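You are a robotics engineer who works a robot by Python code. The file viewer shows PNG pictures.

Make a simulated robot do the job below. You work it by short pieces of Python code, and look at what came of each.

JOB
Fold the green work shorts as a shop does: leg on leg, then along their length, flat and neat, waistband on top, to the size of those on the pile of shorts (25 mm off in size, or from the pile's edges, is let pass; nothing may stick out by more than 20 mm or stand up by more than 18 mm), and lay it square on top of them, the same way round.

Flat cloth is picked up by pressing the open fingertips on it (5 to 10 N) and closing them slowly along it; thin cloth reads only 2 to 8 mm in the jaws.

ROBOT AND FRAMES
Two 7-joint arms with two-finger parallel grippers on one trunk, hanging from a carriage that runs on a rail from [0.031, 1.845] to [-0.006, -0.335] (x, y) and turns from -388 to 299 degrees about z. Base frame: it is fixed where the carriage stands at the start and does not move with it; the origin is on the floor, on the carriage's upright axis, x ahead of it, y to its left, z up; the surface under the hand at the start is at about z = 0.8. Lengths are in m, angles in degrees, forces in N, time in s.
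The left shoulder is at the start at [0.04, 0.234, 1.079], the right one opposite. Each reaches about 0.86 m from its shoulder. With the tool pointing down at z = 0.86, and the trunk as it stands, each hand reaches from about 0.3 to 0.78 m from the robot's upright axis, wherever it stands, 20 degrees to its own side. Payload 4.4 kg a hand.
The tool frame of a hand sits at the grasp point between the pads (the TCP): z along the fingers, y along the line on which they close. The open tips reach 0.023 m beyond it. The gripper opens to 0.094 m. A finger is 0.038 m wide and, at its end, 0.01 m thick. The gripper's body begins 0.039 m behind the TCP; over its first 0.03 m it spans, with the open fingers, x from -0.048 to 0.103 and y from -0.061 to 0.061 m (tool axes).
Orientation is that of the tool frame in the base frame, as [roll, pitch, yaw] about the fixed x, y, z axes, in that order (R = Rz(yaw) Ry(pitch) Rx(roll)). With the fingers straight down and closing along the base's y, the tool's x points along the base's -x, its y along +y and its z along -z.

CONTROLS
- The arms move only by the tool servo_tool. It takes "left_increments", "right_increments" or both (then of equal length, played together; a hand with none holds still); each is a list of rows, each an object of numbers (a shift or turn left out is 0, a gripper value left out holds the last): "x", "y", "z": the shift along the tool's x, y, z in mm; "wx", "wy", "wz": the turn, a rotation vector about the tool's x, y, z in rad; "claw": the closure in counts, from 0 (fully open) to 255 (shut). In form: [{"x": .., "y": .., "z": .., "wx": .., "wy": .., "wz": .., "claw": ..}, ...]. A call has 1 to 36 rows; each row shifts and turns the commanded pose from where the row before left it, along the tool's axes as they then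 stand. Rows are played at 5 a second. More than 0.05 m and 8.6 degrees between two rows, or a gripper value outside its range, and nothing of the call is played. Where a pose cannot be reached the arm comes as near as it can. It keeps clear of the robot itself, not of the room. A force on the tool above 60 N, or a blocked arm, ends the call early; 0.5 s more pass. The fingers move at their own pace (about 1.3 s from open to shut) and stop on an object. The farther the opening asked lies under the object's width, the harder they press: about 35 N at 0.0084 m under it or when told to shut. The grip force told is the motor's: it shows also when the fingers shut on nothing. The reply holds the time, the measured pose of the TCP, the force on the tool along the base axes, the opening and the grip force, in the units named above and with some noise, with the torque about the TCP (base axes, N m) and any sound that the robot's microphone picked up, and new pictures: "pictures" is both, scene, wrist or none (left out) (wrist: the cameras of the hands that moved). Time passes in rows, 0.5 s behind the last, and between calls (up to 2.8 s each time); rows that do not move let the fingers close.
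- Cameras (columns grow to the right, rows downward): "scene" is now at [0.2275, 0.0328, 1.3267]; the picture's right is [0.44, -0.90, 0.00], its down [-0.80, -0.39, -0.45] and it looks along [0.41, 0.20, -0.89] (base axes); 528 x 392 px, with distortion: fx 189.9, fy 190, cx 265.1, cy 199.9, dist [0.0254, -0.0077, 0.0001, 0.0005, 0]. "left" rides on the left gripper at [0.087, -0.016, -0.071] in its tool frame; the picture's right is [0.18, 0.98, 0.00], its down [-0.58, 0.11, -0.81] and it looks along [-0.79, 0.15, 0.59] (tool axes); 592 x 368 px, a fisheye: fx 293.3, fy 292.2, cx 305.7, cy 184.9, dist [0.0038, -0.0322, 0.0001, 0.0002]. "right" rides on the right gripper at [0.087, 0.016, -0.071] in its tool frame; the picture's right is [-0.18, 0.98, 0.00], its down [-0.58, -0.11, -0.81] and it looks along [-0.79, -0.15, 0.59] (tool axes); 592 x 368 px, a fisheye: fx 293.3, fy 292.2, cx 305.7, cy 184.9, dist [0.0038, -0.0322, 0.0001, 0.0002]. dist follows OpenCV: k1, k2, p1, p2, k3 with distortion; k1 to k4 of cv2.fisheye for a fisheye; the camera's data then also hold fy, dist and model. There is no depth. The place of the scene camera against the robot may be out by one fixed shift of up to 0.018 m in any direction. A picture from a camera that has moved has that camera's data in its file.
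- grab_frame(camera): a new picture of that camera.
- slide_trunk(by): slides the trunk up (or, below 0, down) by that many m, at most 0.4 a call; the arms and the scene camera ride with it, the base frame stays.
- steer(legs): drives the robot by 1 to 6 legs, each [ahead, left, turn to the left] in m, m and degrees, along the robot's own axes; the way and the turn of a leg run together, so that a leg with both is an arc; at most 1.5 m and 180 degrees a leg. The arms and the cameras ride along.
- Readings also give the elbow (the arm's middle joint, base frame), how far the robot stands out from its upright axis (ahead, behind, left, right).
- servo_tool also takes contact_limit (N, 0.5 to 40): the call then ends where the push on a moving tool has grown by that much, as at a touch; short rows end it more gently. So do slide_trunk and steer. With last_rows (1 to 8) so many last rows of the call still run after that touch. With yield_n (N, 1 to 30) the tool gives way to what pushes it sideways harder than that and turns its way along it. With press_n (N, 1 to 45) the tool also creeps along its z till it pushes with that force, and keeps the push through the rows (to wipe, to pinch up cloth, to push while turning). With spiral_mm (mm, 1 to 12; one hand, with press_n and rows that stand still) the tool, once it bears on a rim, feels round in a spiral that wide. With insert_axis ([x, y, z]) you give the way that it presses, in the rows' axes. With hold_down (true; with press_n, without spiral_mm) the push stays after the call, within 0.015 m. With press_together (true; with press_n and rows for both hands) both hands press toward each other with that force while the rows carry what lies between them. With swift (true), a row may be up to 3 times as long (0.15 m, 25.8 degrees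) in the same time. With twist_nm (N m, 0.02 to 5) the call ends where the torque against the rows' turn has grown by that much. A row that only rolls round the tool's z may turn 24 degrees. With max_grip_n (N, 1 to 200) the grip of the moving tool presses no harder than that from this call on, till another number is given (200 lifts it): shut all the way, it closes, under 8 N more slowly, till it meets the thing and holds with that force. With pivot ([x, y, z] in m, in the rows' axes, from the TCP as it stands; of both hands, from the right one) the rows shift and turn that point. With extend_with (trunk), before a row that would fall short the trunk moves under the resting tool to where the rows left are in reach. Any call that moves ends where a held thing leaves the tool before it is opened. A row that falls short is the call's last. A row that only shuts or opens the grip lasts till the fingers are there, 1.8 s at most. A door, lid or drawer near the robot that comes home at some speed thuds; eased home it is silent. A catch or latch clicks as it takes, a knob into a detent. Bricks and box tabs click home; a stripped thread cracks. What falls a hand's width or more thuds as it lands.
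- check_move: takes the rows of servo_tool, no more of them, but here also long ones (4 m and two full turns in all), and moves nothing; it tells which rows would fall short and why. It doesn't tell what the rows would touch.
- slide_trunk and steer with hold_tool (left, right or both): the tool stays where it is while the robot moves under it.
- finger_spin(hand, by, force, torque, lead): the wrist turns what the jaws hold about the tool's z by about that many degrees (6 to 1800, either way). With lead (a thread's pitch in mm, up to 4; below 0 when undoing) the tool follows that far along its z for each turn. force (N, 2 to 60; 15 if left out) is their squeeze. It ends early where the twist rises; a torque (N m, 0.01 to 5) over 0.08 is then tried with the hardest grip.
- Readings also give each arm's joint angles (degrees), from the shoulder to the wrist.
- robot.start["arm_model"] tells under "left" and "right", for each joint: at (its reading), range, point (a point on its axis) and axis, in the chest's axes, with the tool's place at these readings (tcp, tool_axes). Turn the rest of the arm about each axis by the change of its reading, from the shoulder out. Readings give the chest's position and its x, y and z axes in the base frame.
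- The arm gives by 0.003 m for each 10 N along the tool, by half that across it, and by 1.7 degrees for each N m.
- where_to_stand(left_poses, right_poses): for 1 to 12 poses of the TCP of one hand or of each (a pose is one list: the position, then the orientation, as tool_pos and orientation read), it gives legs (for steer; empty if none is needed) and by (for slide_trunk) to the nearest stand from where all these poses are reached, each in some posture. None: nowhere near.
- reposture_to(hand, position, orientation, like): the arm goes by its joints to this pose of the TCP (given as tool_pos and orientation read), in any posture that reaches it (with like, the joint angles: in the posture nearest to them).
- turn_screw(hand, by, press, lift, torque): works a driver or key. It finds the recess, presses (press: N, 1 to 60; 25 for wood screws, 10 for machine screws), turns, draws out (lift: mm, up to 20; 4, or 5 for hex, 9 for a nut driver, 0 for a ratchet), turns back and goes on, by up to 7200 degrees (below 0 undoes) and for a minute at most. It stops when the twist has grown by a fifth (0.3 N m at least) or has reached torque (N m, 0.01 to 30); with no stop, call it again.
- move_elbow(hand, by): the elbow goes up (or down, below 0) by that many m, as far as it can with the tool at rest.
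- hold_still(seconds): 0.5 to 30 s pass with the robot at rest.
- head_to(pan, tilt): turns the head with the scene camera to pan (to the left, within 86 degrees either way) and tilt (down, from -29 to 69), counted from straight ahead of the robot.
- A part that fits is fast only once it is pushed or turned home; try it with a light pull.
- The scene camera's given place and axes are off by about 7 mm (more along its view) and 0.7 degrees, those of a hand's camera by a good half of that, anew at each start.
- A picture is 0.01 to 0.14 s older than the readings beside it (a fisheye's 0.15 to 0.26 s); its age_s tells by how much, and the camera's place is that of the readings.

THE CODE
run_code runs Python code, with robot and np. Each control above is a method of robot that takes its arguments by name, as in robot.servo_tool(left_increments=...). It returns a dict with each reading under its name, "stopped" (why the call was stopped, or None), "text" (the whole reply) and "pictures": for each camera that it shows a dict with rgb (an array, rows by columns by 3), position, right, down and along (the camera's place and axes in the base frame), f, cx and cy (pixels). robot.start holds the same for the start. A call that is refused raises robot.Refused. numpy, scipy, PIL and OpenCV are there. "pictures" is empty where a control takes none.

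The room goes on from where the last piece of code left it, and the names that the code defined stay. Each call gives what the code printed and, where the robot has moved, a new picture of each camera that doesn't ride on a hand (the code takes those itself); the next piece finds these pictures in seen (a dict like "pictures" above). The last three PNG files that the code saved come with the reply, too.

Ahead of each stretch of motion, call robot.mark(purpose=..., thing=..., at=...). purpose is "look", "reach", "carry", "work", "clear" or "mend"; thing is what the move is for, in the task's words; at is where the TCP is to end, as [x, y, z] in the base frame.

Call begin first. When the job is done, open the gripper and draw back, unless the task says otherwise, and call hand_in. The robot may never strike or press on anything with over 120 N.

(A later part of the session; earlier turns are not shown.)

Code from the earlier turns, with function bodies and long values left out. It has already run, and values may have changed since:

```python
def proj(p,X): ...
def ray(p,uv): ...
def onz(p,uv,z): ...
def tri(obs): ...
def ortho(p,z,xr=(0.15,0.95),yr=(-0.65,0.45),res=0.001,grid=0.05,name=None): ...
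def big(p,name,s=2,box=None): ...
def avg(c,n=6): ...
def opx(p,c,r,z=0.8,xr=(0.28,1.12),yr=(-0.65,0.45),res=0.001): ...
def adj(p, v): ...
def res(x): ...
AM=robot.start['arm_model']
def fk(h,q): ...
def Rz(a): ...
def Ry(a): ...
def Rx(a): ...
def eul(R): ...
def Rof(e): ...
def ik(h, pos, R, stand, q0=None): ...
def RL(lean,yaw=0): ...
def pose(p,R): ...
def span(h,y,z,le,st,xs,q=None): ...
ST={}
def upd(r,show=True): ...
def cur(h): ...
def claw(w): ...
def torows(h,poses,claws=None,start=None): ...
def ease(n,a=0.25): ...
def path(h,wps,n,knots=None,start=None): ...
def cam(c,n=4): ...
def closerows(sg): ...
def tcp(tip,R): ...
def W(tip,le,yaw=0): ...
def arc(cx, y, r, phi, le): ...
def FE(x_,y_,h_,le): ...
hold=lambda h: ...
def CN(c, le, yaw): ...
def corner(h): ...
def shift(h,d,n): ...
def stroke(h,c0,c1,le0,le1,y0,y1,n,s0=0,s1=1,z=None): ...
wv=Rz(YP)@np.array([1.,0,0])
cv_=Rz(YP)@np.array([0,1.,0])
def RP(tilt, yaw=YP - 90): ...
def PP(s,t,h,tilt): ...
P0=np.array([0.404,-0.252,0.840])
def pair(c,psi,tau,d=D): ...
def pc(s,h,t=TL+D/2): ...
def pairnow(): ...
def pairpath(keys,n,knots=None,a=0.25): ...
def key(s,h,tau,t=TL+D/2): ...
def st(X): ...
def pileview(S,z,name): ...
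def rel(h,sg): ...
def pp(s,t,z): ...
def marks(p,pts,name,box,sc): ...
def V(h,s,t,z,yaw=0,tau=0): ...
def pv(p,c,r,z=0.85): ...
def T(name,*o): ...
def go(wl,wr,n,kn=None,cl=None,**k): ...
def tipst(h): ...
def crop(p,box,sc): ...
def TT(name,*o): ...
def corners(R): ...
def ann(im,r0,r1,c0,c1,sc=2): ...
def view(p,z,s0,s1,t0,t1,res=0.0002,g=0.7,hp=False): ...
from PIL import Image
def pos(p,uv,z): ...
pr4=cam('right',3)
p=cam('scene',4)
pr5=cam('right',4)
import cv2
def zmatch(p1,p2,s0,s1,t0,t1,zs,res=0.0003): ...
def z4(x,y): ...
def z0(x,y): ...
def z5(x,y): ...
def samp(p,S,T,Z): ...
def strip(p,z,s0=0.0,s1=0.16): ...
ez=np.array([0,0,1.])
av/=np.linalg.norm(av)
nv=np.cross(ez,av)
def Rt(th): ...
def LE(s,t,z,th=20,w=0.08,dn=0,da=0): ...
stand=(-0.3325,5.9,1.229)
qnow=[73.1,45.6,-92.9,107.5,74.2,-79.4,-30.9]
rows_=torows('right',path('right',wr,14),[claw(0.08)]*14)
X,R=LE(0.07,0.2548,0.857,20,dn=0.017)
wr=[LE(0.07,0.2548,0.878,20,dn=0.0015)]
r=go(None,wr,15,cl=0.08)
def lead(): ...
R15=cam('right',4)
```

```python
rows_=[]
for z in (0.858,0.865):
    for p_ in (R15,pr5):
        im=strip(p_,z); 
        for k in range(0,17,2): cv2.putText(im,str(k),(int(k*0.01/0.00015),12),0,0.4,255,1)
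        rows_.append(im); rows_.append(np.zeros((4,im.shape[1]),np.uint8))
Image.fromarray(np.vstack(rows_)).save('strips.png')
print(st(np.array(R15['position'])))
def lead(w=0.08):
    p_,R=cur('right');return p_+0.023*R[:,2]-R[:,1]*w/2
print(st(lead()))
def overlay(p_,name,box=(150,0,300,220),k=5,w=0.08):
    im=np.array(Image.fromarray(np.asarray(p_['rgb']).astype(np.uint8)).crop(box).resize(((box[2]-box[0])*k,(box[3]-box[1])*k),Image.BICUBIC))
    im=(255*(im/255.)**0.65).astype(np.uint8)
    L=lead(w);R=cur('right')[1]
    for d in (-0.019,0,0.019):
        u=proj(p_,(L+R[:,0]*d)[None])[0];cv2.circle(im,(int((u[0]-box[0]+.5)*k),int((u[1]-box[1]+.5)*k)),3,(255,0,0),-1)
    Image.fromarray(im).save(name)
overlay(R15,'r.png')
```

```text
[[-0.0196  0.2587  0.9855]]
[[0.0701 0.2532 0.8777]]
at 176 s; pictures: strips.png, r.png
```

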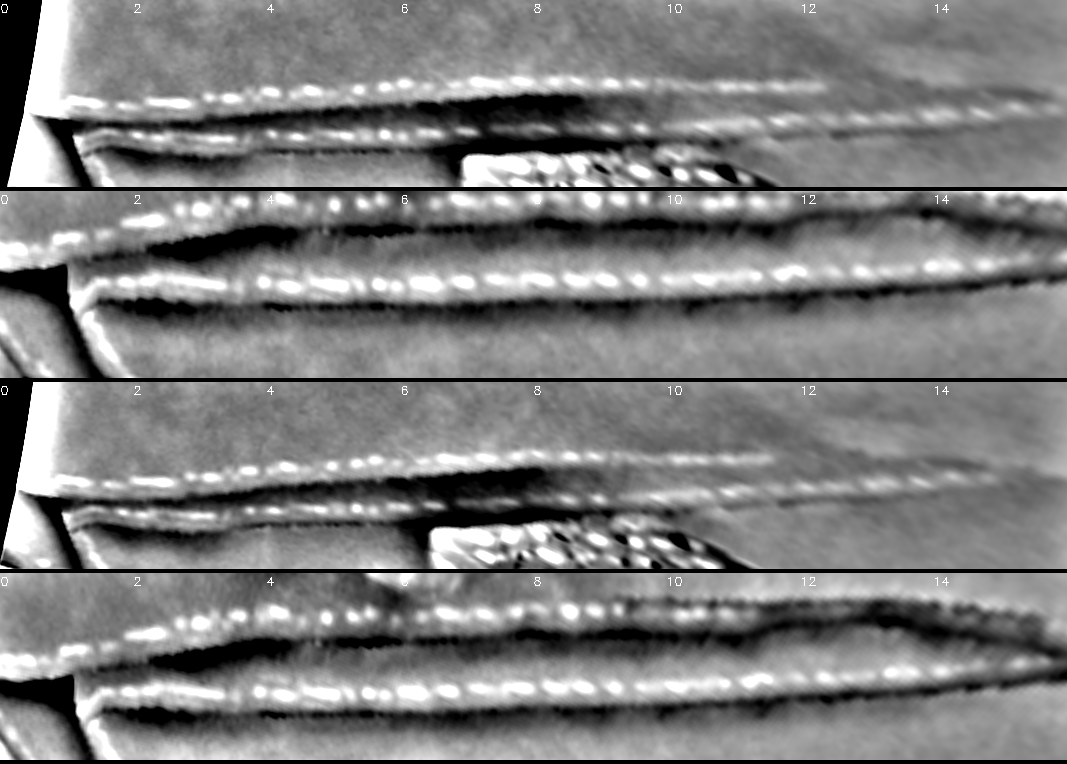

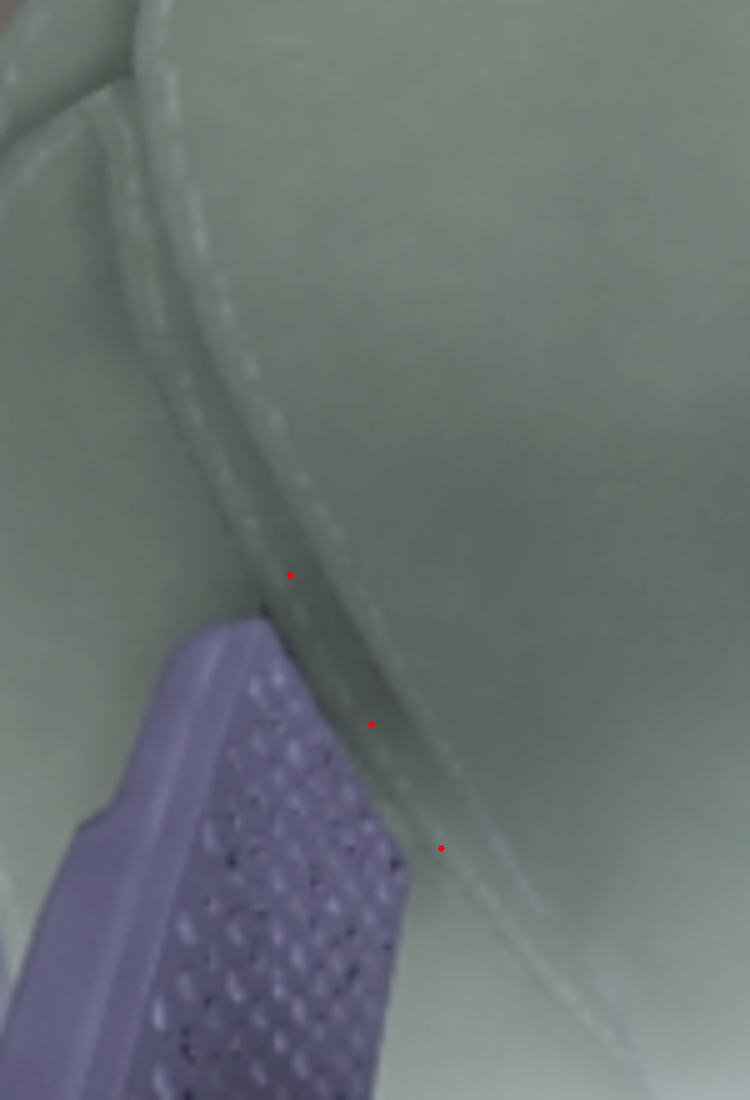

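```python
def ov2(p_,w,name,box,k):
    im=np.array(Image.fromarray(np.asarray(p_['rgb']).astype(np.uint8)).crop(box).resize(((box[2]-box[0])*k,(box[3]-box[1])*k),Image.BICUBIC))
    im=(255*(im/255.)**0.65).astype(np.uint8)
    X,R=cur('right')
    for sg in (-1,0,1):
      for zz in (0.023,0.013,0.003):
        for d in (-0.015,0.015):
            u=proj(R15,(X+R[:,2]*zz+R[:,1]*sg*w/2+R[:,0]*d)[None])[0];cv2.circle(im,(int((u[0]-box[0]+.5)*k),int((u[1]-box[1]+.5)*k)),2,(255,0,0) if d>0 else (0,255,255),-1)
    return im
a=ov2(R15,0.08,'',(140,70,460,230),4); b=ov2(pr5,0.0022,'',(140,70,460,230),4)
Image.fromarray(np.vstack([a,b])).save('r.png')
```

```text
at 176 s; pictures: r.png
```

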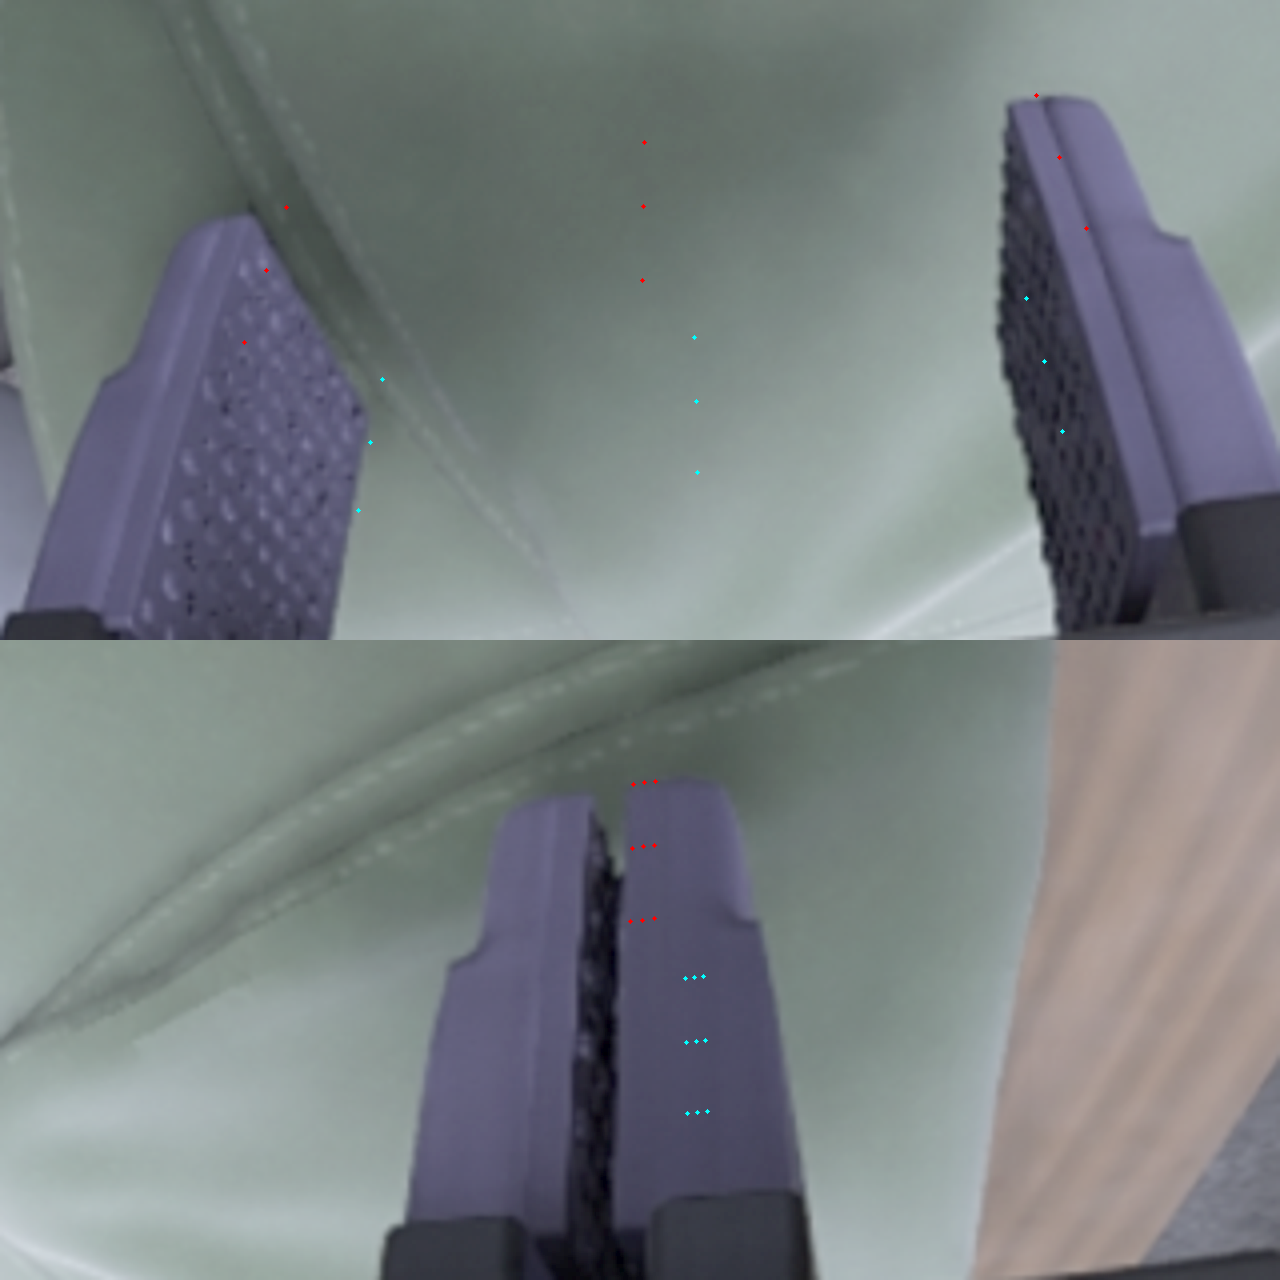

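```python
def camR(n=4):
    q=cam('right',n);q=dict(q);q['position']=np.array(q['position'])+cur('right')[1][:,1]*0.0034;return q
wr=[LE(0.07,0.2548,0.8595,20,dn=0.0038)]
r=go(None,wr,5,cl=0.08)
print(st(lead()))
R16=camR(5); overlay(R16,'r.png',box=(130,0,300,220),k=5)
```

```text
t 177.8 stopped: None
left [0.5556, -0.2439, 0.9362] [-179.9, -0.1, 100.1] F [-0.6, 2.0, 1.9] w 0.0028 0.1 q [73.8, 15.7, -86.4, 79.1, 74.9, -86.3, -22.5] el [0.356, 0.013, 1.128]
right [0.5045, -0.4605, 0.8952] [160.1, 0.1, -153.1] F [-1.6, -0.4, 3.0] w 0.0798 0.1 q [64.8, 44.5, -83.9, 98.2, 88.1, -70.6, 28.9] el [0.345, -0.773, 1.109]
base [-0.0048, -0.3329, 5.9] chest [-0.0054, -0.3319, 1.2288] {}
[[0.0693 0.2519 0.86  ]]
at 178 s; pictures: scene, r.png
```

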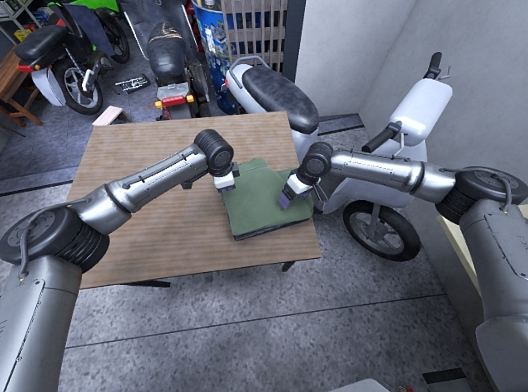

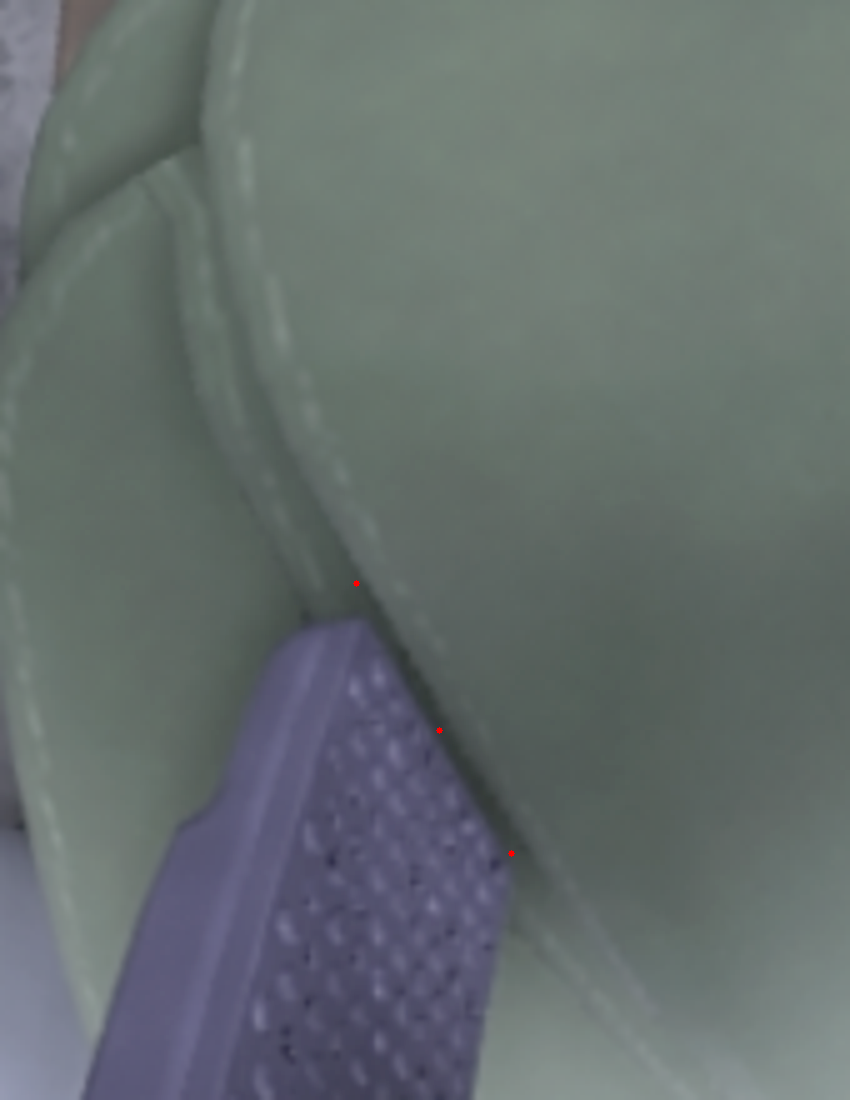

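```python
r=upd(robot.servo_tool(right_increments=shift('right',nv*0.0125-ez*0.0015,5)))
print(st(lead()))
R17=camR(5); overlay(R17,'r.png',box=(110,0,300,220),k=5)
```

```text
t 179.1 stopped: None
left [0.5557, -0.244, 0.9362] [180.0, -0.1, 100.1] F [-0.5, 2.1, 1.8] w 0.0028 0.1 q [73.8, 15.7, -86.4, 79.1, 74.9, -86.3, -22.5] el [0.356, 0.013, 1.128]
right [0.4987, -0.4501, 0.8942] [160.1, 0.1, -153.1] F [-2.3, -1.5, 2.8] w 0.0799 0.1 q [64.5, 43.6, -84.1, 99.1, 87.1, -70.4, 30.9] el [0.347, -0.768, 1.106]
base [-0.0048, -0.3329, 5.9] chest [-0.0053, -0.3319, 1.2288] {}
[[0.0655 0.2406 0.859 ]]
at 179 s; pictures: scene, r.png
```

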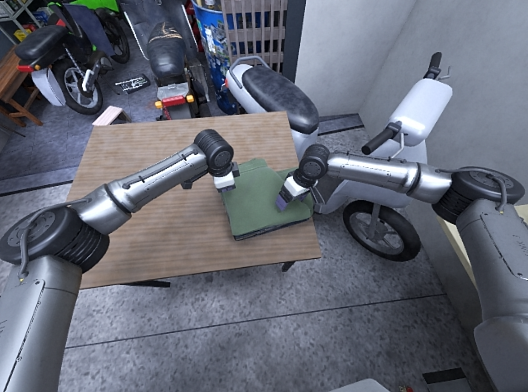

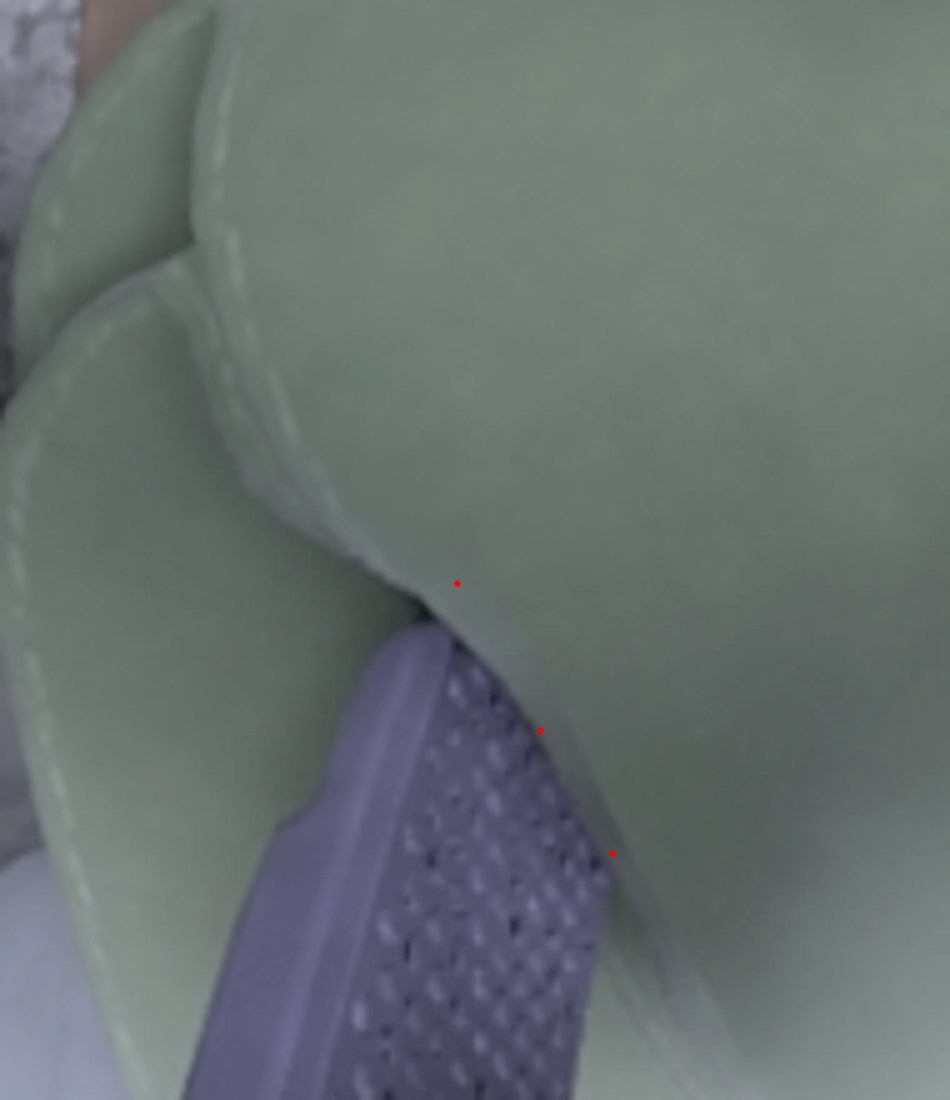

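```python
def br(p_,box,k,g=0.6):
    im=np.array(Image.fromarray(np.asarray(p_['rgb']).astype(np.uint8)).crop(box).resize(((box[2]-box[0])*k,(box[3]-box[1])*k),Image.LANCZOS)).astype(np.float32)
    lo,hi=np.percentile(im,[1,99.5]);return (255*np.clip((im-lo*0.7)/(hi-lo*0.7),0,1)**g).astype(np.uint8)
R17=camR(10)
Image.fromarray(br(R17,(120,30,340,250),5,0.9)).save('r.png')
big(R17,'r2.png',2)
S17=cam('scene',6); pileview(S17,0.858,'pv_now.png')
```

```text
at 179 s; pictures: r.png, r2.png, pv_now.png
```

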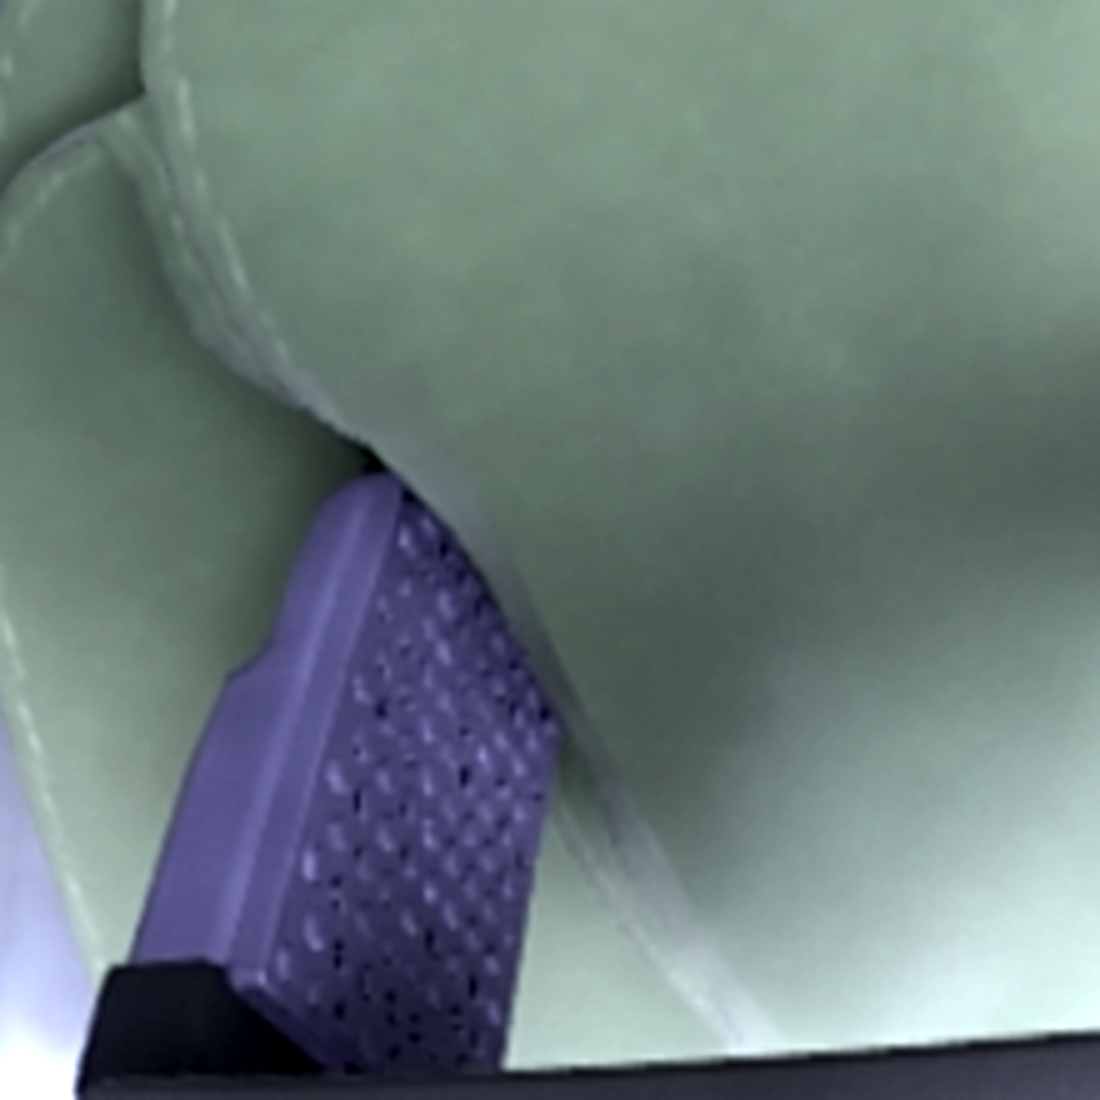

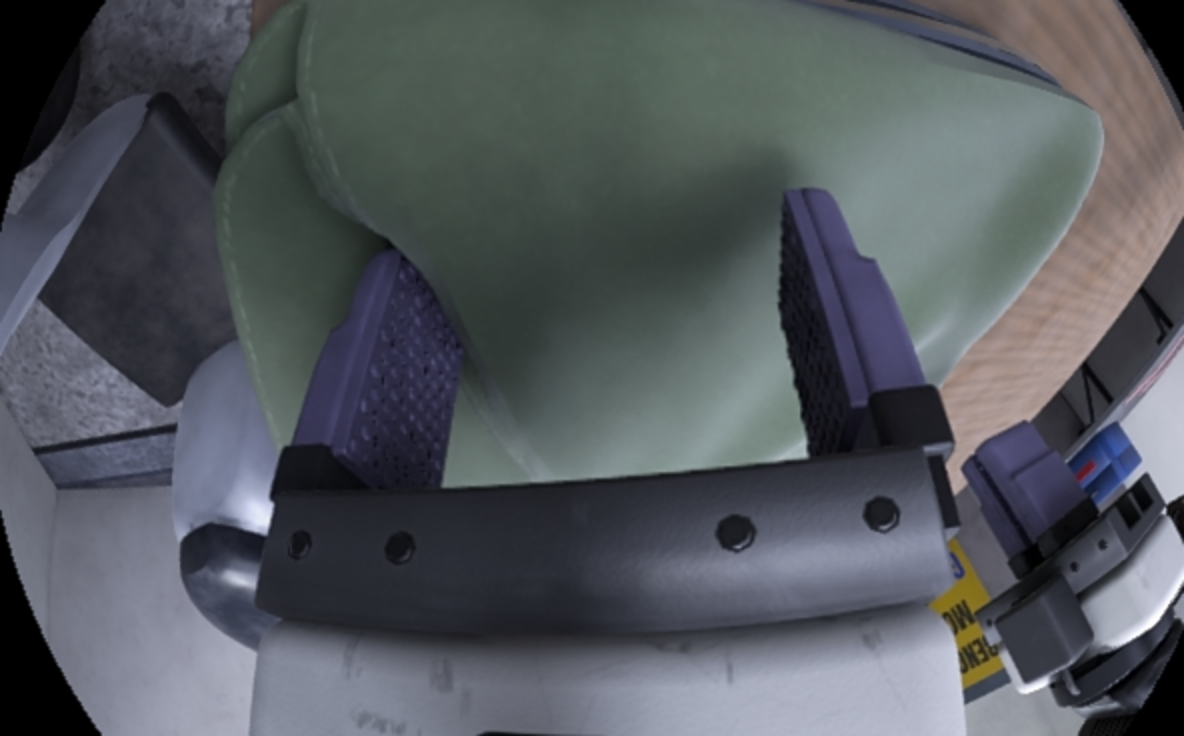

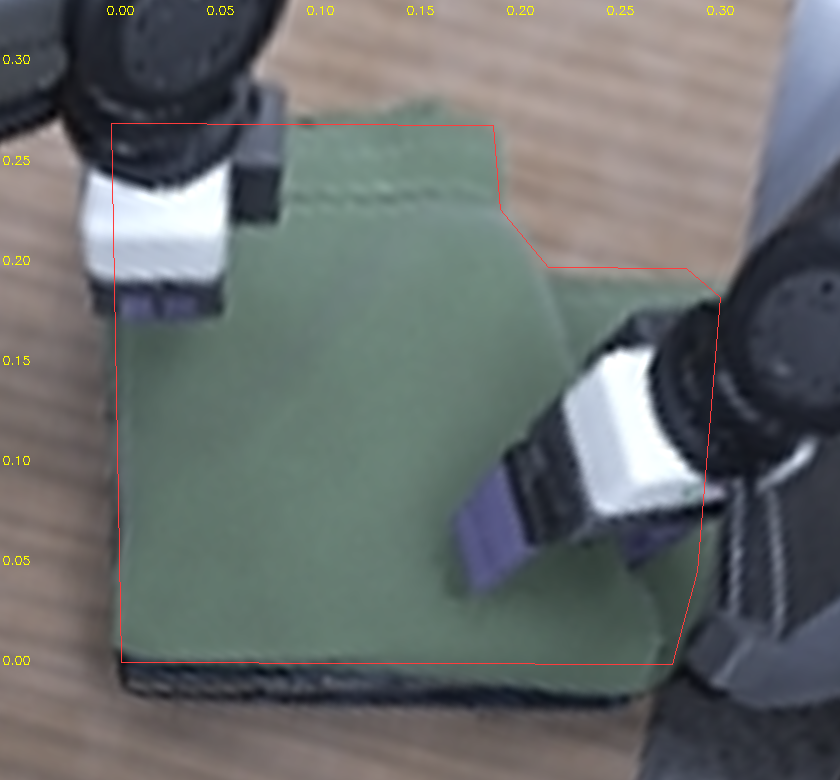

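```python
wr=[LE(0.07,0.2548,0.8595,18,dn=0.001),LE(0.07,0.2548,0.8645,14,dn=-0.001)]
r=go(None,wr,7,cl=0.08)
print(st(lead()))
R18=camR(8)
Image.fromarray(br(R18,(120,0,340,250),4,0.9)).save('r.png')
R15c=dict(R15);R15c['position']=np.array(R15['position'])+Rt(20)[:,1]*0.0034
rows_=[]
for z in (0.860,0.867):
    for p_ in (R15c,R18):
        im=strip(p_,z); 
        for k in range(0,17,2): cv2.putText(im,str(k),(int(k*0.01/0.00015),12),0,0.4,255,1)
        rows_.append(im); rows_.append(np.zeros((4,im.shape[1]),np.uint8))
Image.fromarray(np.vstack(rows_)).save('strips.png')
```

```text
t 180.9 stopped: None
left [0.5557, -0.2439, 0.9362] [180.0, -0.1, 100.1] F [-0.5, 2.1, 0.6] w 0.0028 0.1 q [73.8, 15.7, -86.4, 79.1, 74.9, -86.3, -22.5] el [0.356, 0.013, 1.128]
right [0.5055, -0.4607, 0.8956] [165.7, -0.2, -153.1] F [-3.2, 0.9, 0.6] w 0.0799 0.0 q [66.2, 43.5, -85.5, 99.4, 83.1, -73.2, 33.1] el [0.351, -0.767, 1.113]
base [-0.0048, -0.3329, 5.9] chest [-0.0053, -0.3319, 1.2288] {}
[[0.071  0.2555 0.8634]]
at 181 s; pictures: scene, r.png, strips.png
```

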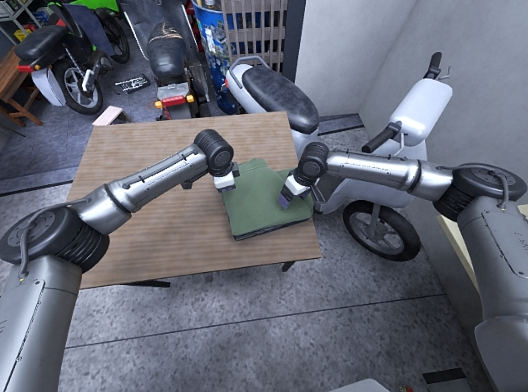

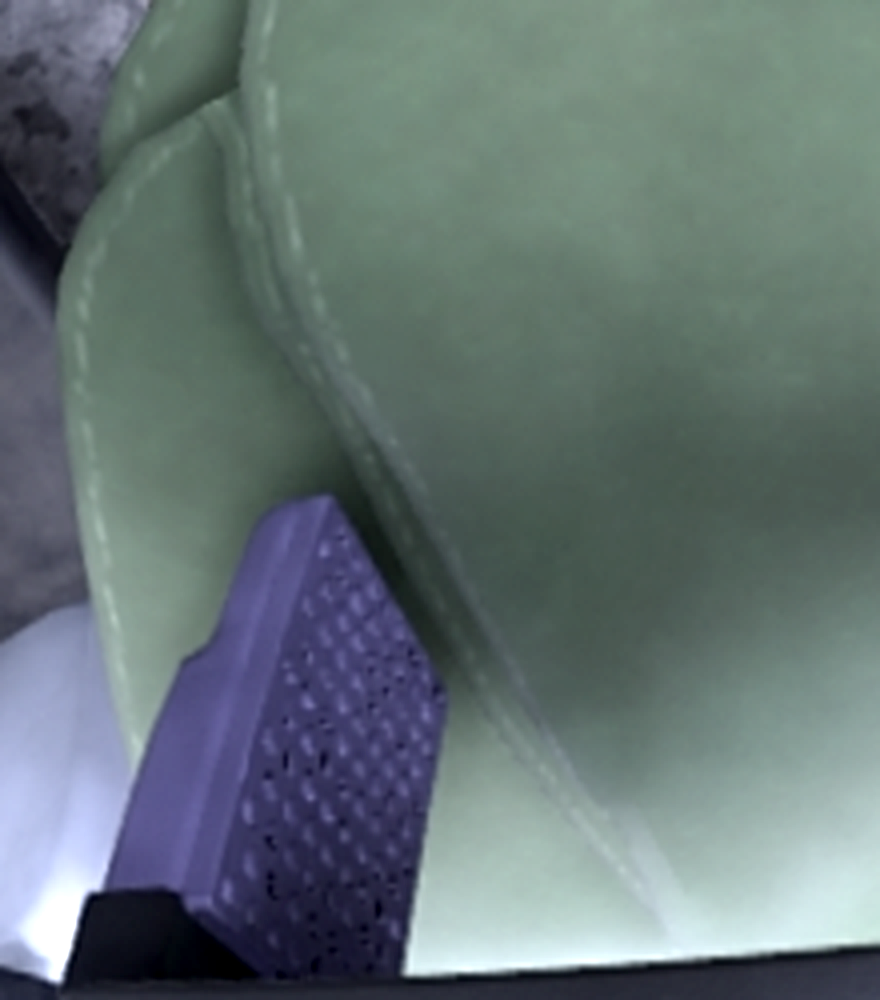

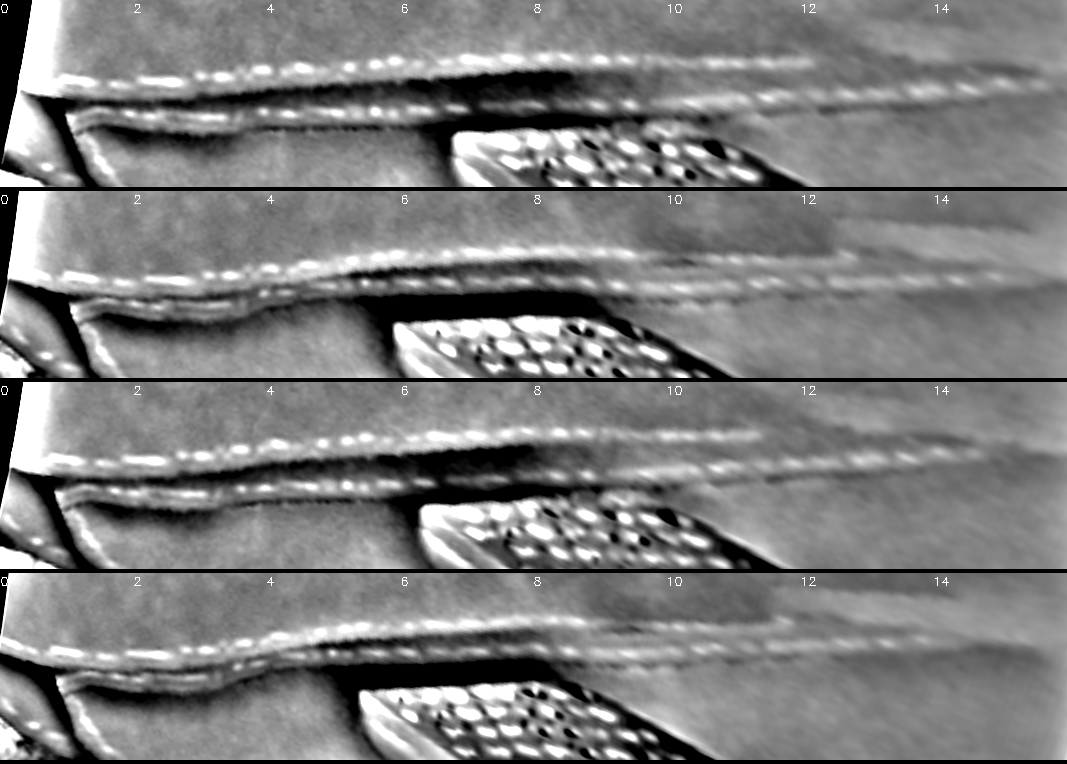

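```python
BE=np.array(pp(0.085,0.2503,0.0),float);BE[2]=0
def FP(side,dn,z,th,w,da=0):
    # pose from the middle of one fingertip; side +1: inner (left) finger, -1: outer (right) finger
    R=Rt(th);X=BE+nv*dn+av*da+ez*z
    return (X-0.023*R[:,2]-R[:,1]*side*(w/2+0.005),R)
def fing(side,w):
    p_,R=cur('right');X=p_+0.023*R[:,2]+R[:,1]*side*(w/2+0.005);d=X-BE
    return np.round([d@av,d@nv,X[2]],4)
W_=0.035
robot.mark(purpose='mend',thing='the green work shorts',at=[float(x) for x in FP(1,0.057,0.857,-15,W_)[0]])
p0,R0_=cur('right')
wr=[(p0+ez*0.014-nv*0.004,Rt(8)),FP(1,0.033,0.886,-10,W_),FP(1,0.033,0.876,-15,W_)]
r=go(None,wr,10,kn=np.array([0,0.25,0.72,1.0]),cl=W_)
print(fing(1,W_),fing(-1,W_))
R19=camR(5); big(R19,'r.png',2)
```

```text
t 183.4 stopped: None
left [0.5556, -0.244, 0.9362] [180.0, -0.1, 100.1] F [1.3, 1.6, 1.4] w 0.0028 0.0 q [73.9, 15.7, -86.4, 79.1, 74.9, -86.3, -22.4] el [0.356, 0.013, 1.128]
right [0.5248, -0.4669, 0.9044] [-164.7, 0.0, -153.2] F [-2.9, 0.0, 1.1] w 0.0356 0.1 q [74.2, 36.0, -95.8, 100.9, 63.8, -89.0, 47.6] el [0.385, -0.723, 1.138]
base [-0.0048, -0.3329, 5.9] chest [-0.0054, -0.3319, 1.2283] {}
[-0.0003  0.0334  0.8763] [-0.0004 -0.01    0.8882]
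at 183 s; pictures: scene, r.png
```

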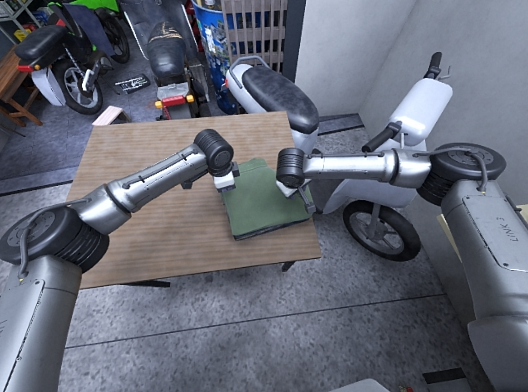

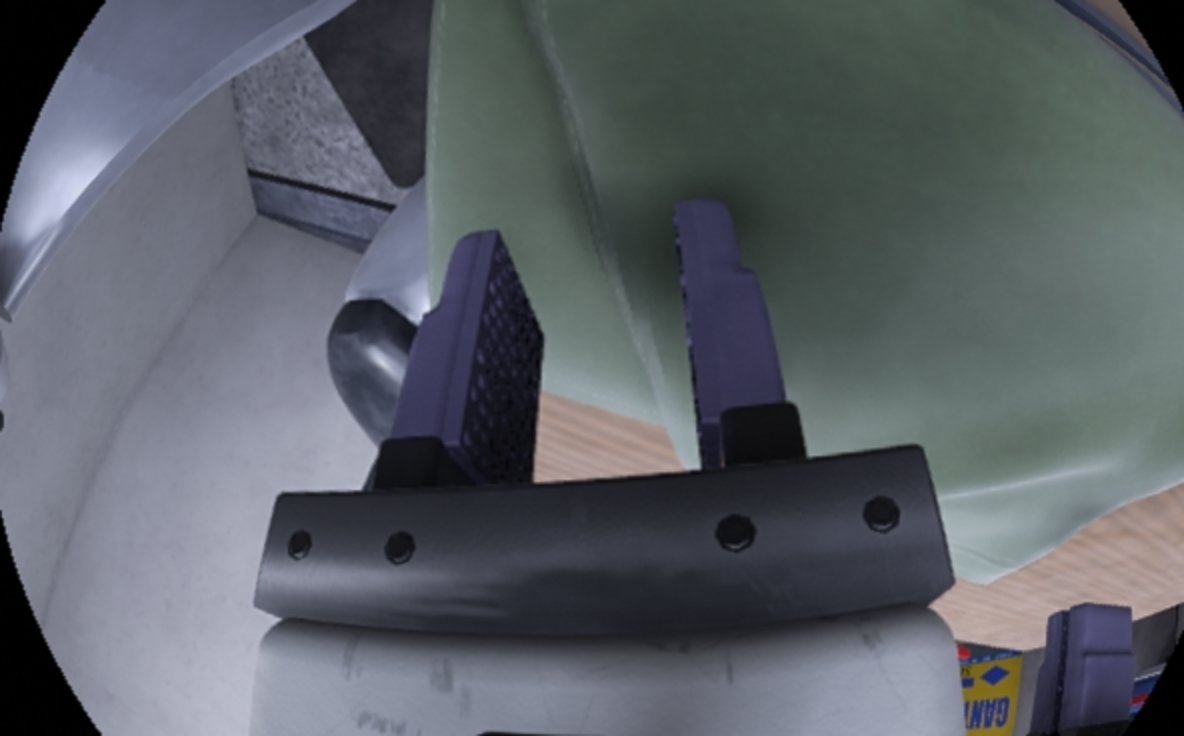

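```python
r=go(None,[FP(1,0.033,0.859,-15,W_)],4)
r=upd(robot.servo_tool(right_increments=[{}]*4,press_n=4.5))
print(fing(1,W_),fing(-1,W_))
R20=camR(3)
r=upd(robot.servo_tool(right_increments=shift('right',nv*0.024,8),press_n=4.5))
print(fing(1,W_),fing(-1,W_))
R21=camR(6)
Image.fromarray(np.hstack([br(R20,(170,0,430,260),3,0.9),br(R21,(170,0,430,260),3,0.9)])).save('r.png')
```

```text
t 184.4 stopped: None
left [0.5557, -0.244, 0.9362] [180.0, -0.1, 100.1] F [1.3, 1.7, 1.6] w 0.0028 0.0 q [73.9, 15.7, -86.4, 79.1, 74.9, -86.3, -22.4] el [0.356, 0.013, 1.128]
right [0.5251, -0.4669, 0.8879] [-164.8, 0.0, -153.1] F [-1.2, -1.6, 0.9] w 0.0355 0.0 q [72.7, 35.5, -96.3, 99.5, 62.5, -87.6, 47.3] el [0.384, -0.72, 1.129]
base [-0.0048, -0.3329, 5.9] chest [-0.0053, -0.332, 1.2283] {}
t 185.4 stopped: None
left [0.5558, -0.2441, 0.9362] [180.0, -0.1, 100.1] F [1.3, 1.7, 1.6] w 0.0028 0.1 q [73.9, 15.7, -86.4, 79.1, 74.9, -86.3, -22.5] el [0.356, 0.013, 1.128]
right [0.5255, -0.4672, 0.8862] [-165.1, 0.0, -152.8] F [-2.8, -0.2, 5.5] w 0.0354 0.0 q [72.5, 35.6, -96.2, 99.3, 62.5, -87.2, 46.8] el [0.383, -0.721, 1.1281]
base [-0.0048, -0.3329, 5.9] chest [-0.0053, -0.332, 1.2283] {}
[0.0001 0.0331 0.8582] [ 0.0003 -0.0104  0.8698]
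t 187.4 stopped: None
left [0.5565, -0.2446, 0.9364] [180.0, -0.1, 100.1] F [1.2, 2.0, 1.9] w 0.0028 0.0 q [73.9, 15.7, -86.4, 79.1, 74.9, -86.3, -22.4] el [0.356, 0.013, 1.128]
right [0.5169, -0.4482, 0.8856] [-164.9, 0.1, -152.9] F [-1.0, -6.0, 5.8] w 0.0348 0.0 q [71.9, 33.4, -96.0, 99.9, 62.0, -88.6, 49.5] el [0.388, -0.708, 1.123]
base [-0.0048, -0.3329, 5.9] chest [-0.0047, -0.3324, 1.2283] {}
[0.0011 0.0538 0.8575] [0.0012 0.0103 0.8693]
at 188 s; pictures: scene, r.png
```

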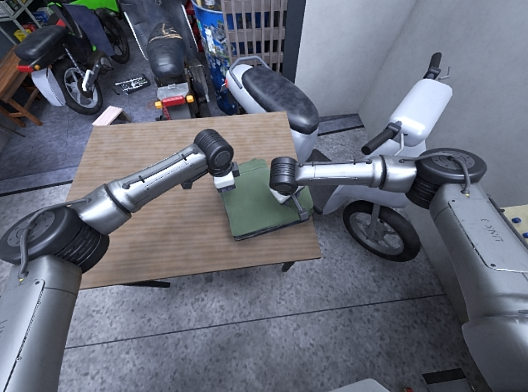

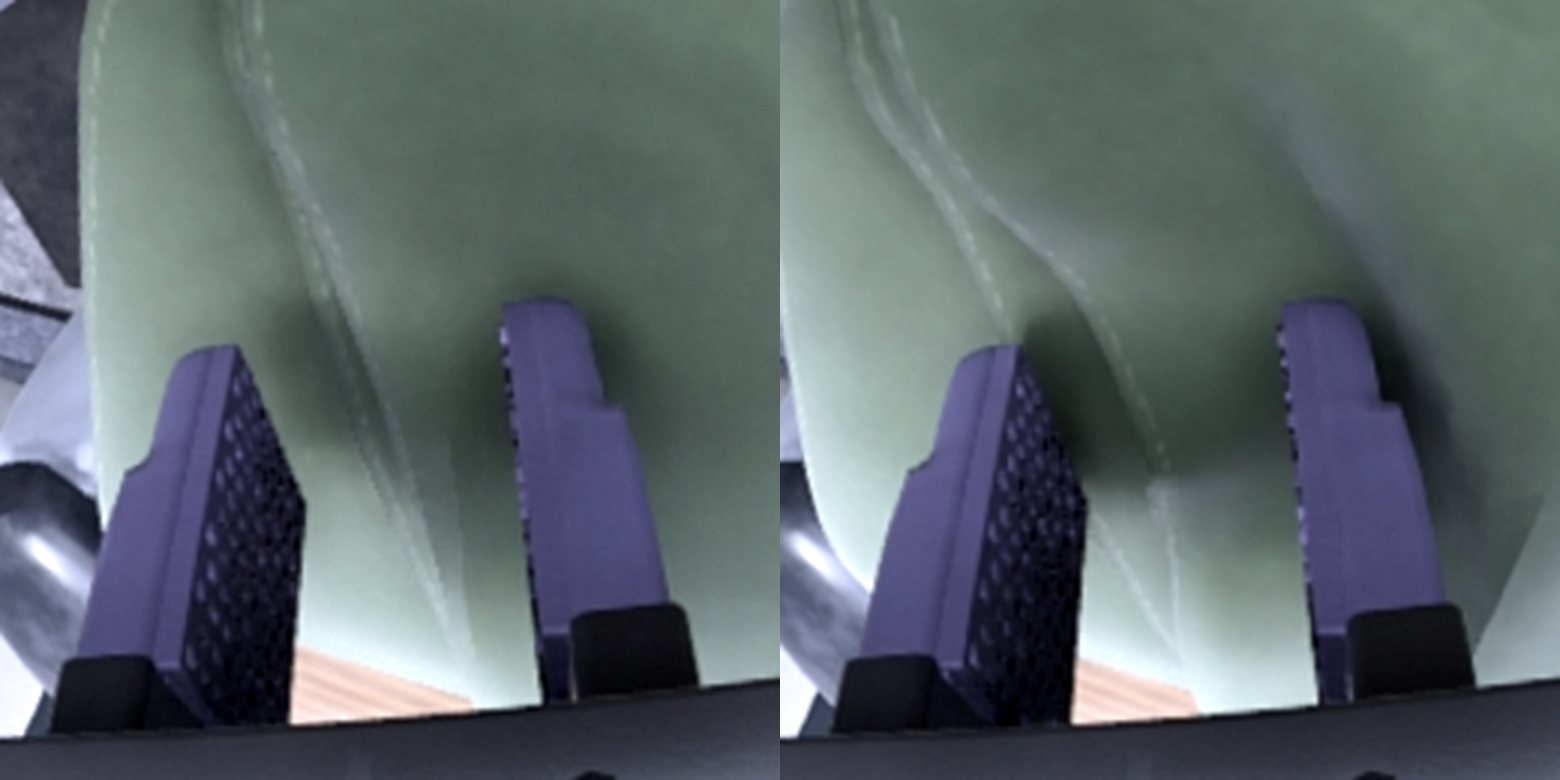

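```python
def an(p_,uv,z):
    X=onz(p_,uv,z)[0]-BE;return np.round([X@av,X@nv],4)
f21=lambda x,y:((x-780)/3+170-.5,y/3-.5)
for z in (0.855,0.859):
    print(z,'B',[an(R21,f21(*u),z) for u in ((955,245),(995,325),(1095,535),(1135,595))])
    print(z,'A',[an(R21,f21(*u),z) for u in ((1065,285),(1110,375),(1150,470),(1165,580))])
S21=cam('scene',6); pileview(S21,0.858,'pv_now.png')
```

```text
0.855 B [array([-0.0227,  0.0002]), array([-0.0065,  0.0012]), array([0.0497, 0.0029]), array([0.0715, 0.0063])]
0.855 A [array([-0.0143,  0.0162]), array([0.0042, 0.0185]), array([0.0275, 0.0201]), array([0.0637, 0.0151])]
0.859 B [array([-0.0254,  0.0033]), array([-0.0099,  0.0043]), array([0.0439, 0.0059]), array([0.0648, 0.0092])]
0.859 A [array([-0.0174,  0.0187]), array([0.0003, 0.0209]), array([0.0226, 0.0224]), array([0.0573, 0.0176])]
at 188 s; pictures: pv_now.png
```

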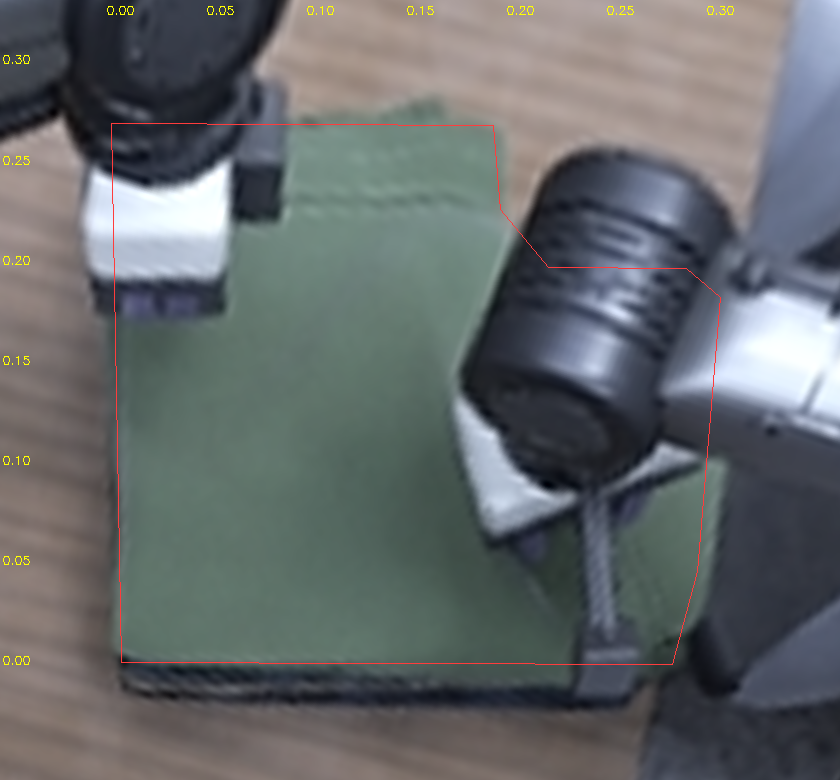

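```python
st0=FP(1,0.0538,0.8575,-15,W_)
ps=[FP(1,n_,z_,th,W_) for th,n_,z_ in ((-13.5,0.055,0.8574),(-11,0.056,0.8572),(-8,0.057,0.8569),(-5,0.0575,0.8566),(-2.5,0.058,0.8564),(0,0.058,0.8562),(2.5,0.058,0.8563))]
ps+=[FP(-1,n_,z_,th,W_) for th,n_,z_ in ((5,0.0125,0.8546),(7.5,0.0118,0.8548),(10,0.011,0.855),(10,0.011,0.855),(10,0.011,0.855))]
rows_=torows('right',ps,start=st0)
print(robot.check_move(right_increments=rows_)['text'])
r=upd(robot.servo_tool(right_increments=rows_,press_n=5.5))
print(fing(1,W_),fing(-1,W_))
R22=camR(6)
Image.fromarray(br(R22,(150,0,430,260),4,0.9)).save('r.png')
```

```text
every row is in reach
t 190.8 stopped: None
left [0.556, -0.2441, 0.9363] [180.0, -0.1, 100.1] F [0.8, 2.3, 2.1] w 0.0028 0.1 q [73.9, 15.7, -86.4, 79.1, 74.9, -86.3, -22.4] el [0.356, 0.013, 1.128]
right [0.5196, -0.4541, 0.8806] [170.2, 0.1, -152.8] F [-2.2, 2.1, 6.0] w 0.0352 0.0 q [66.0, 40.3, -86.4, 96.1, 78.6, -74.5, 33.9] el [0.36, -0.749, 1.106]
base [-0.0048, -0.3329, 5.9] chest [-0.005, -0.332, 1.2283] {}
[0.0007 0.0577 0.8618] [0.0009 0.0133 0.8541]
at 191 s; pictures: scene, r.png
```

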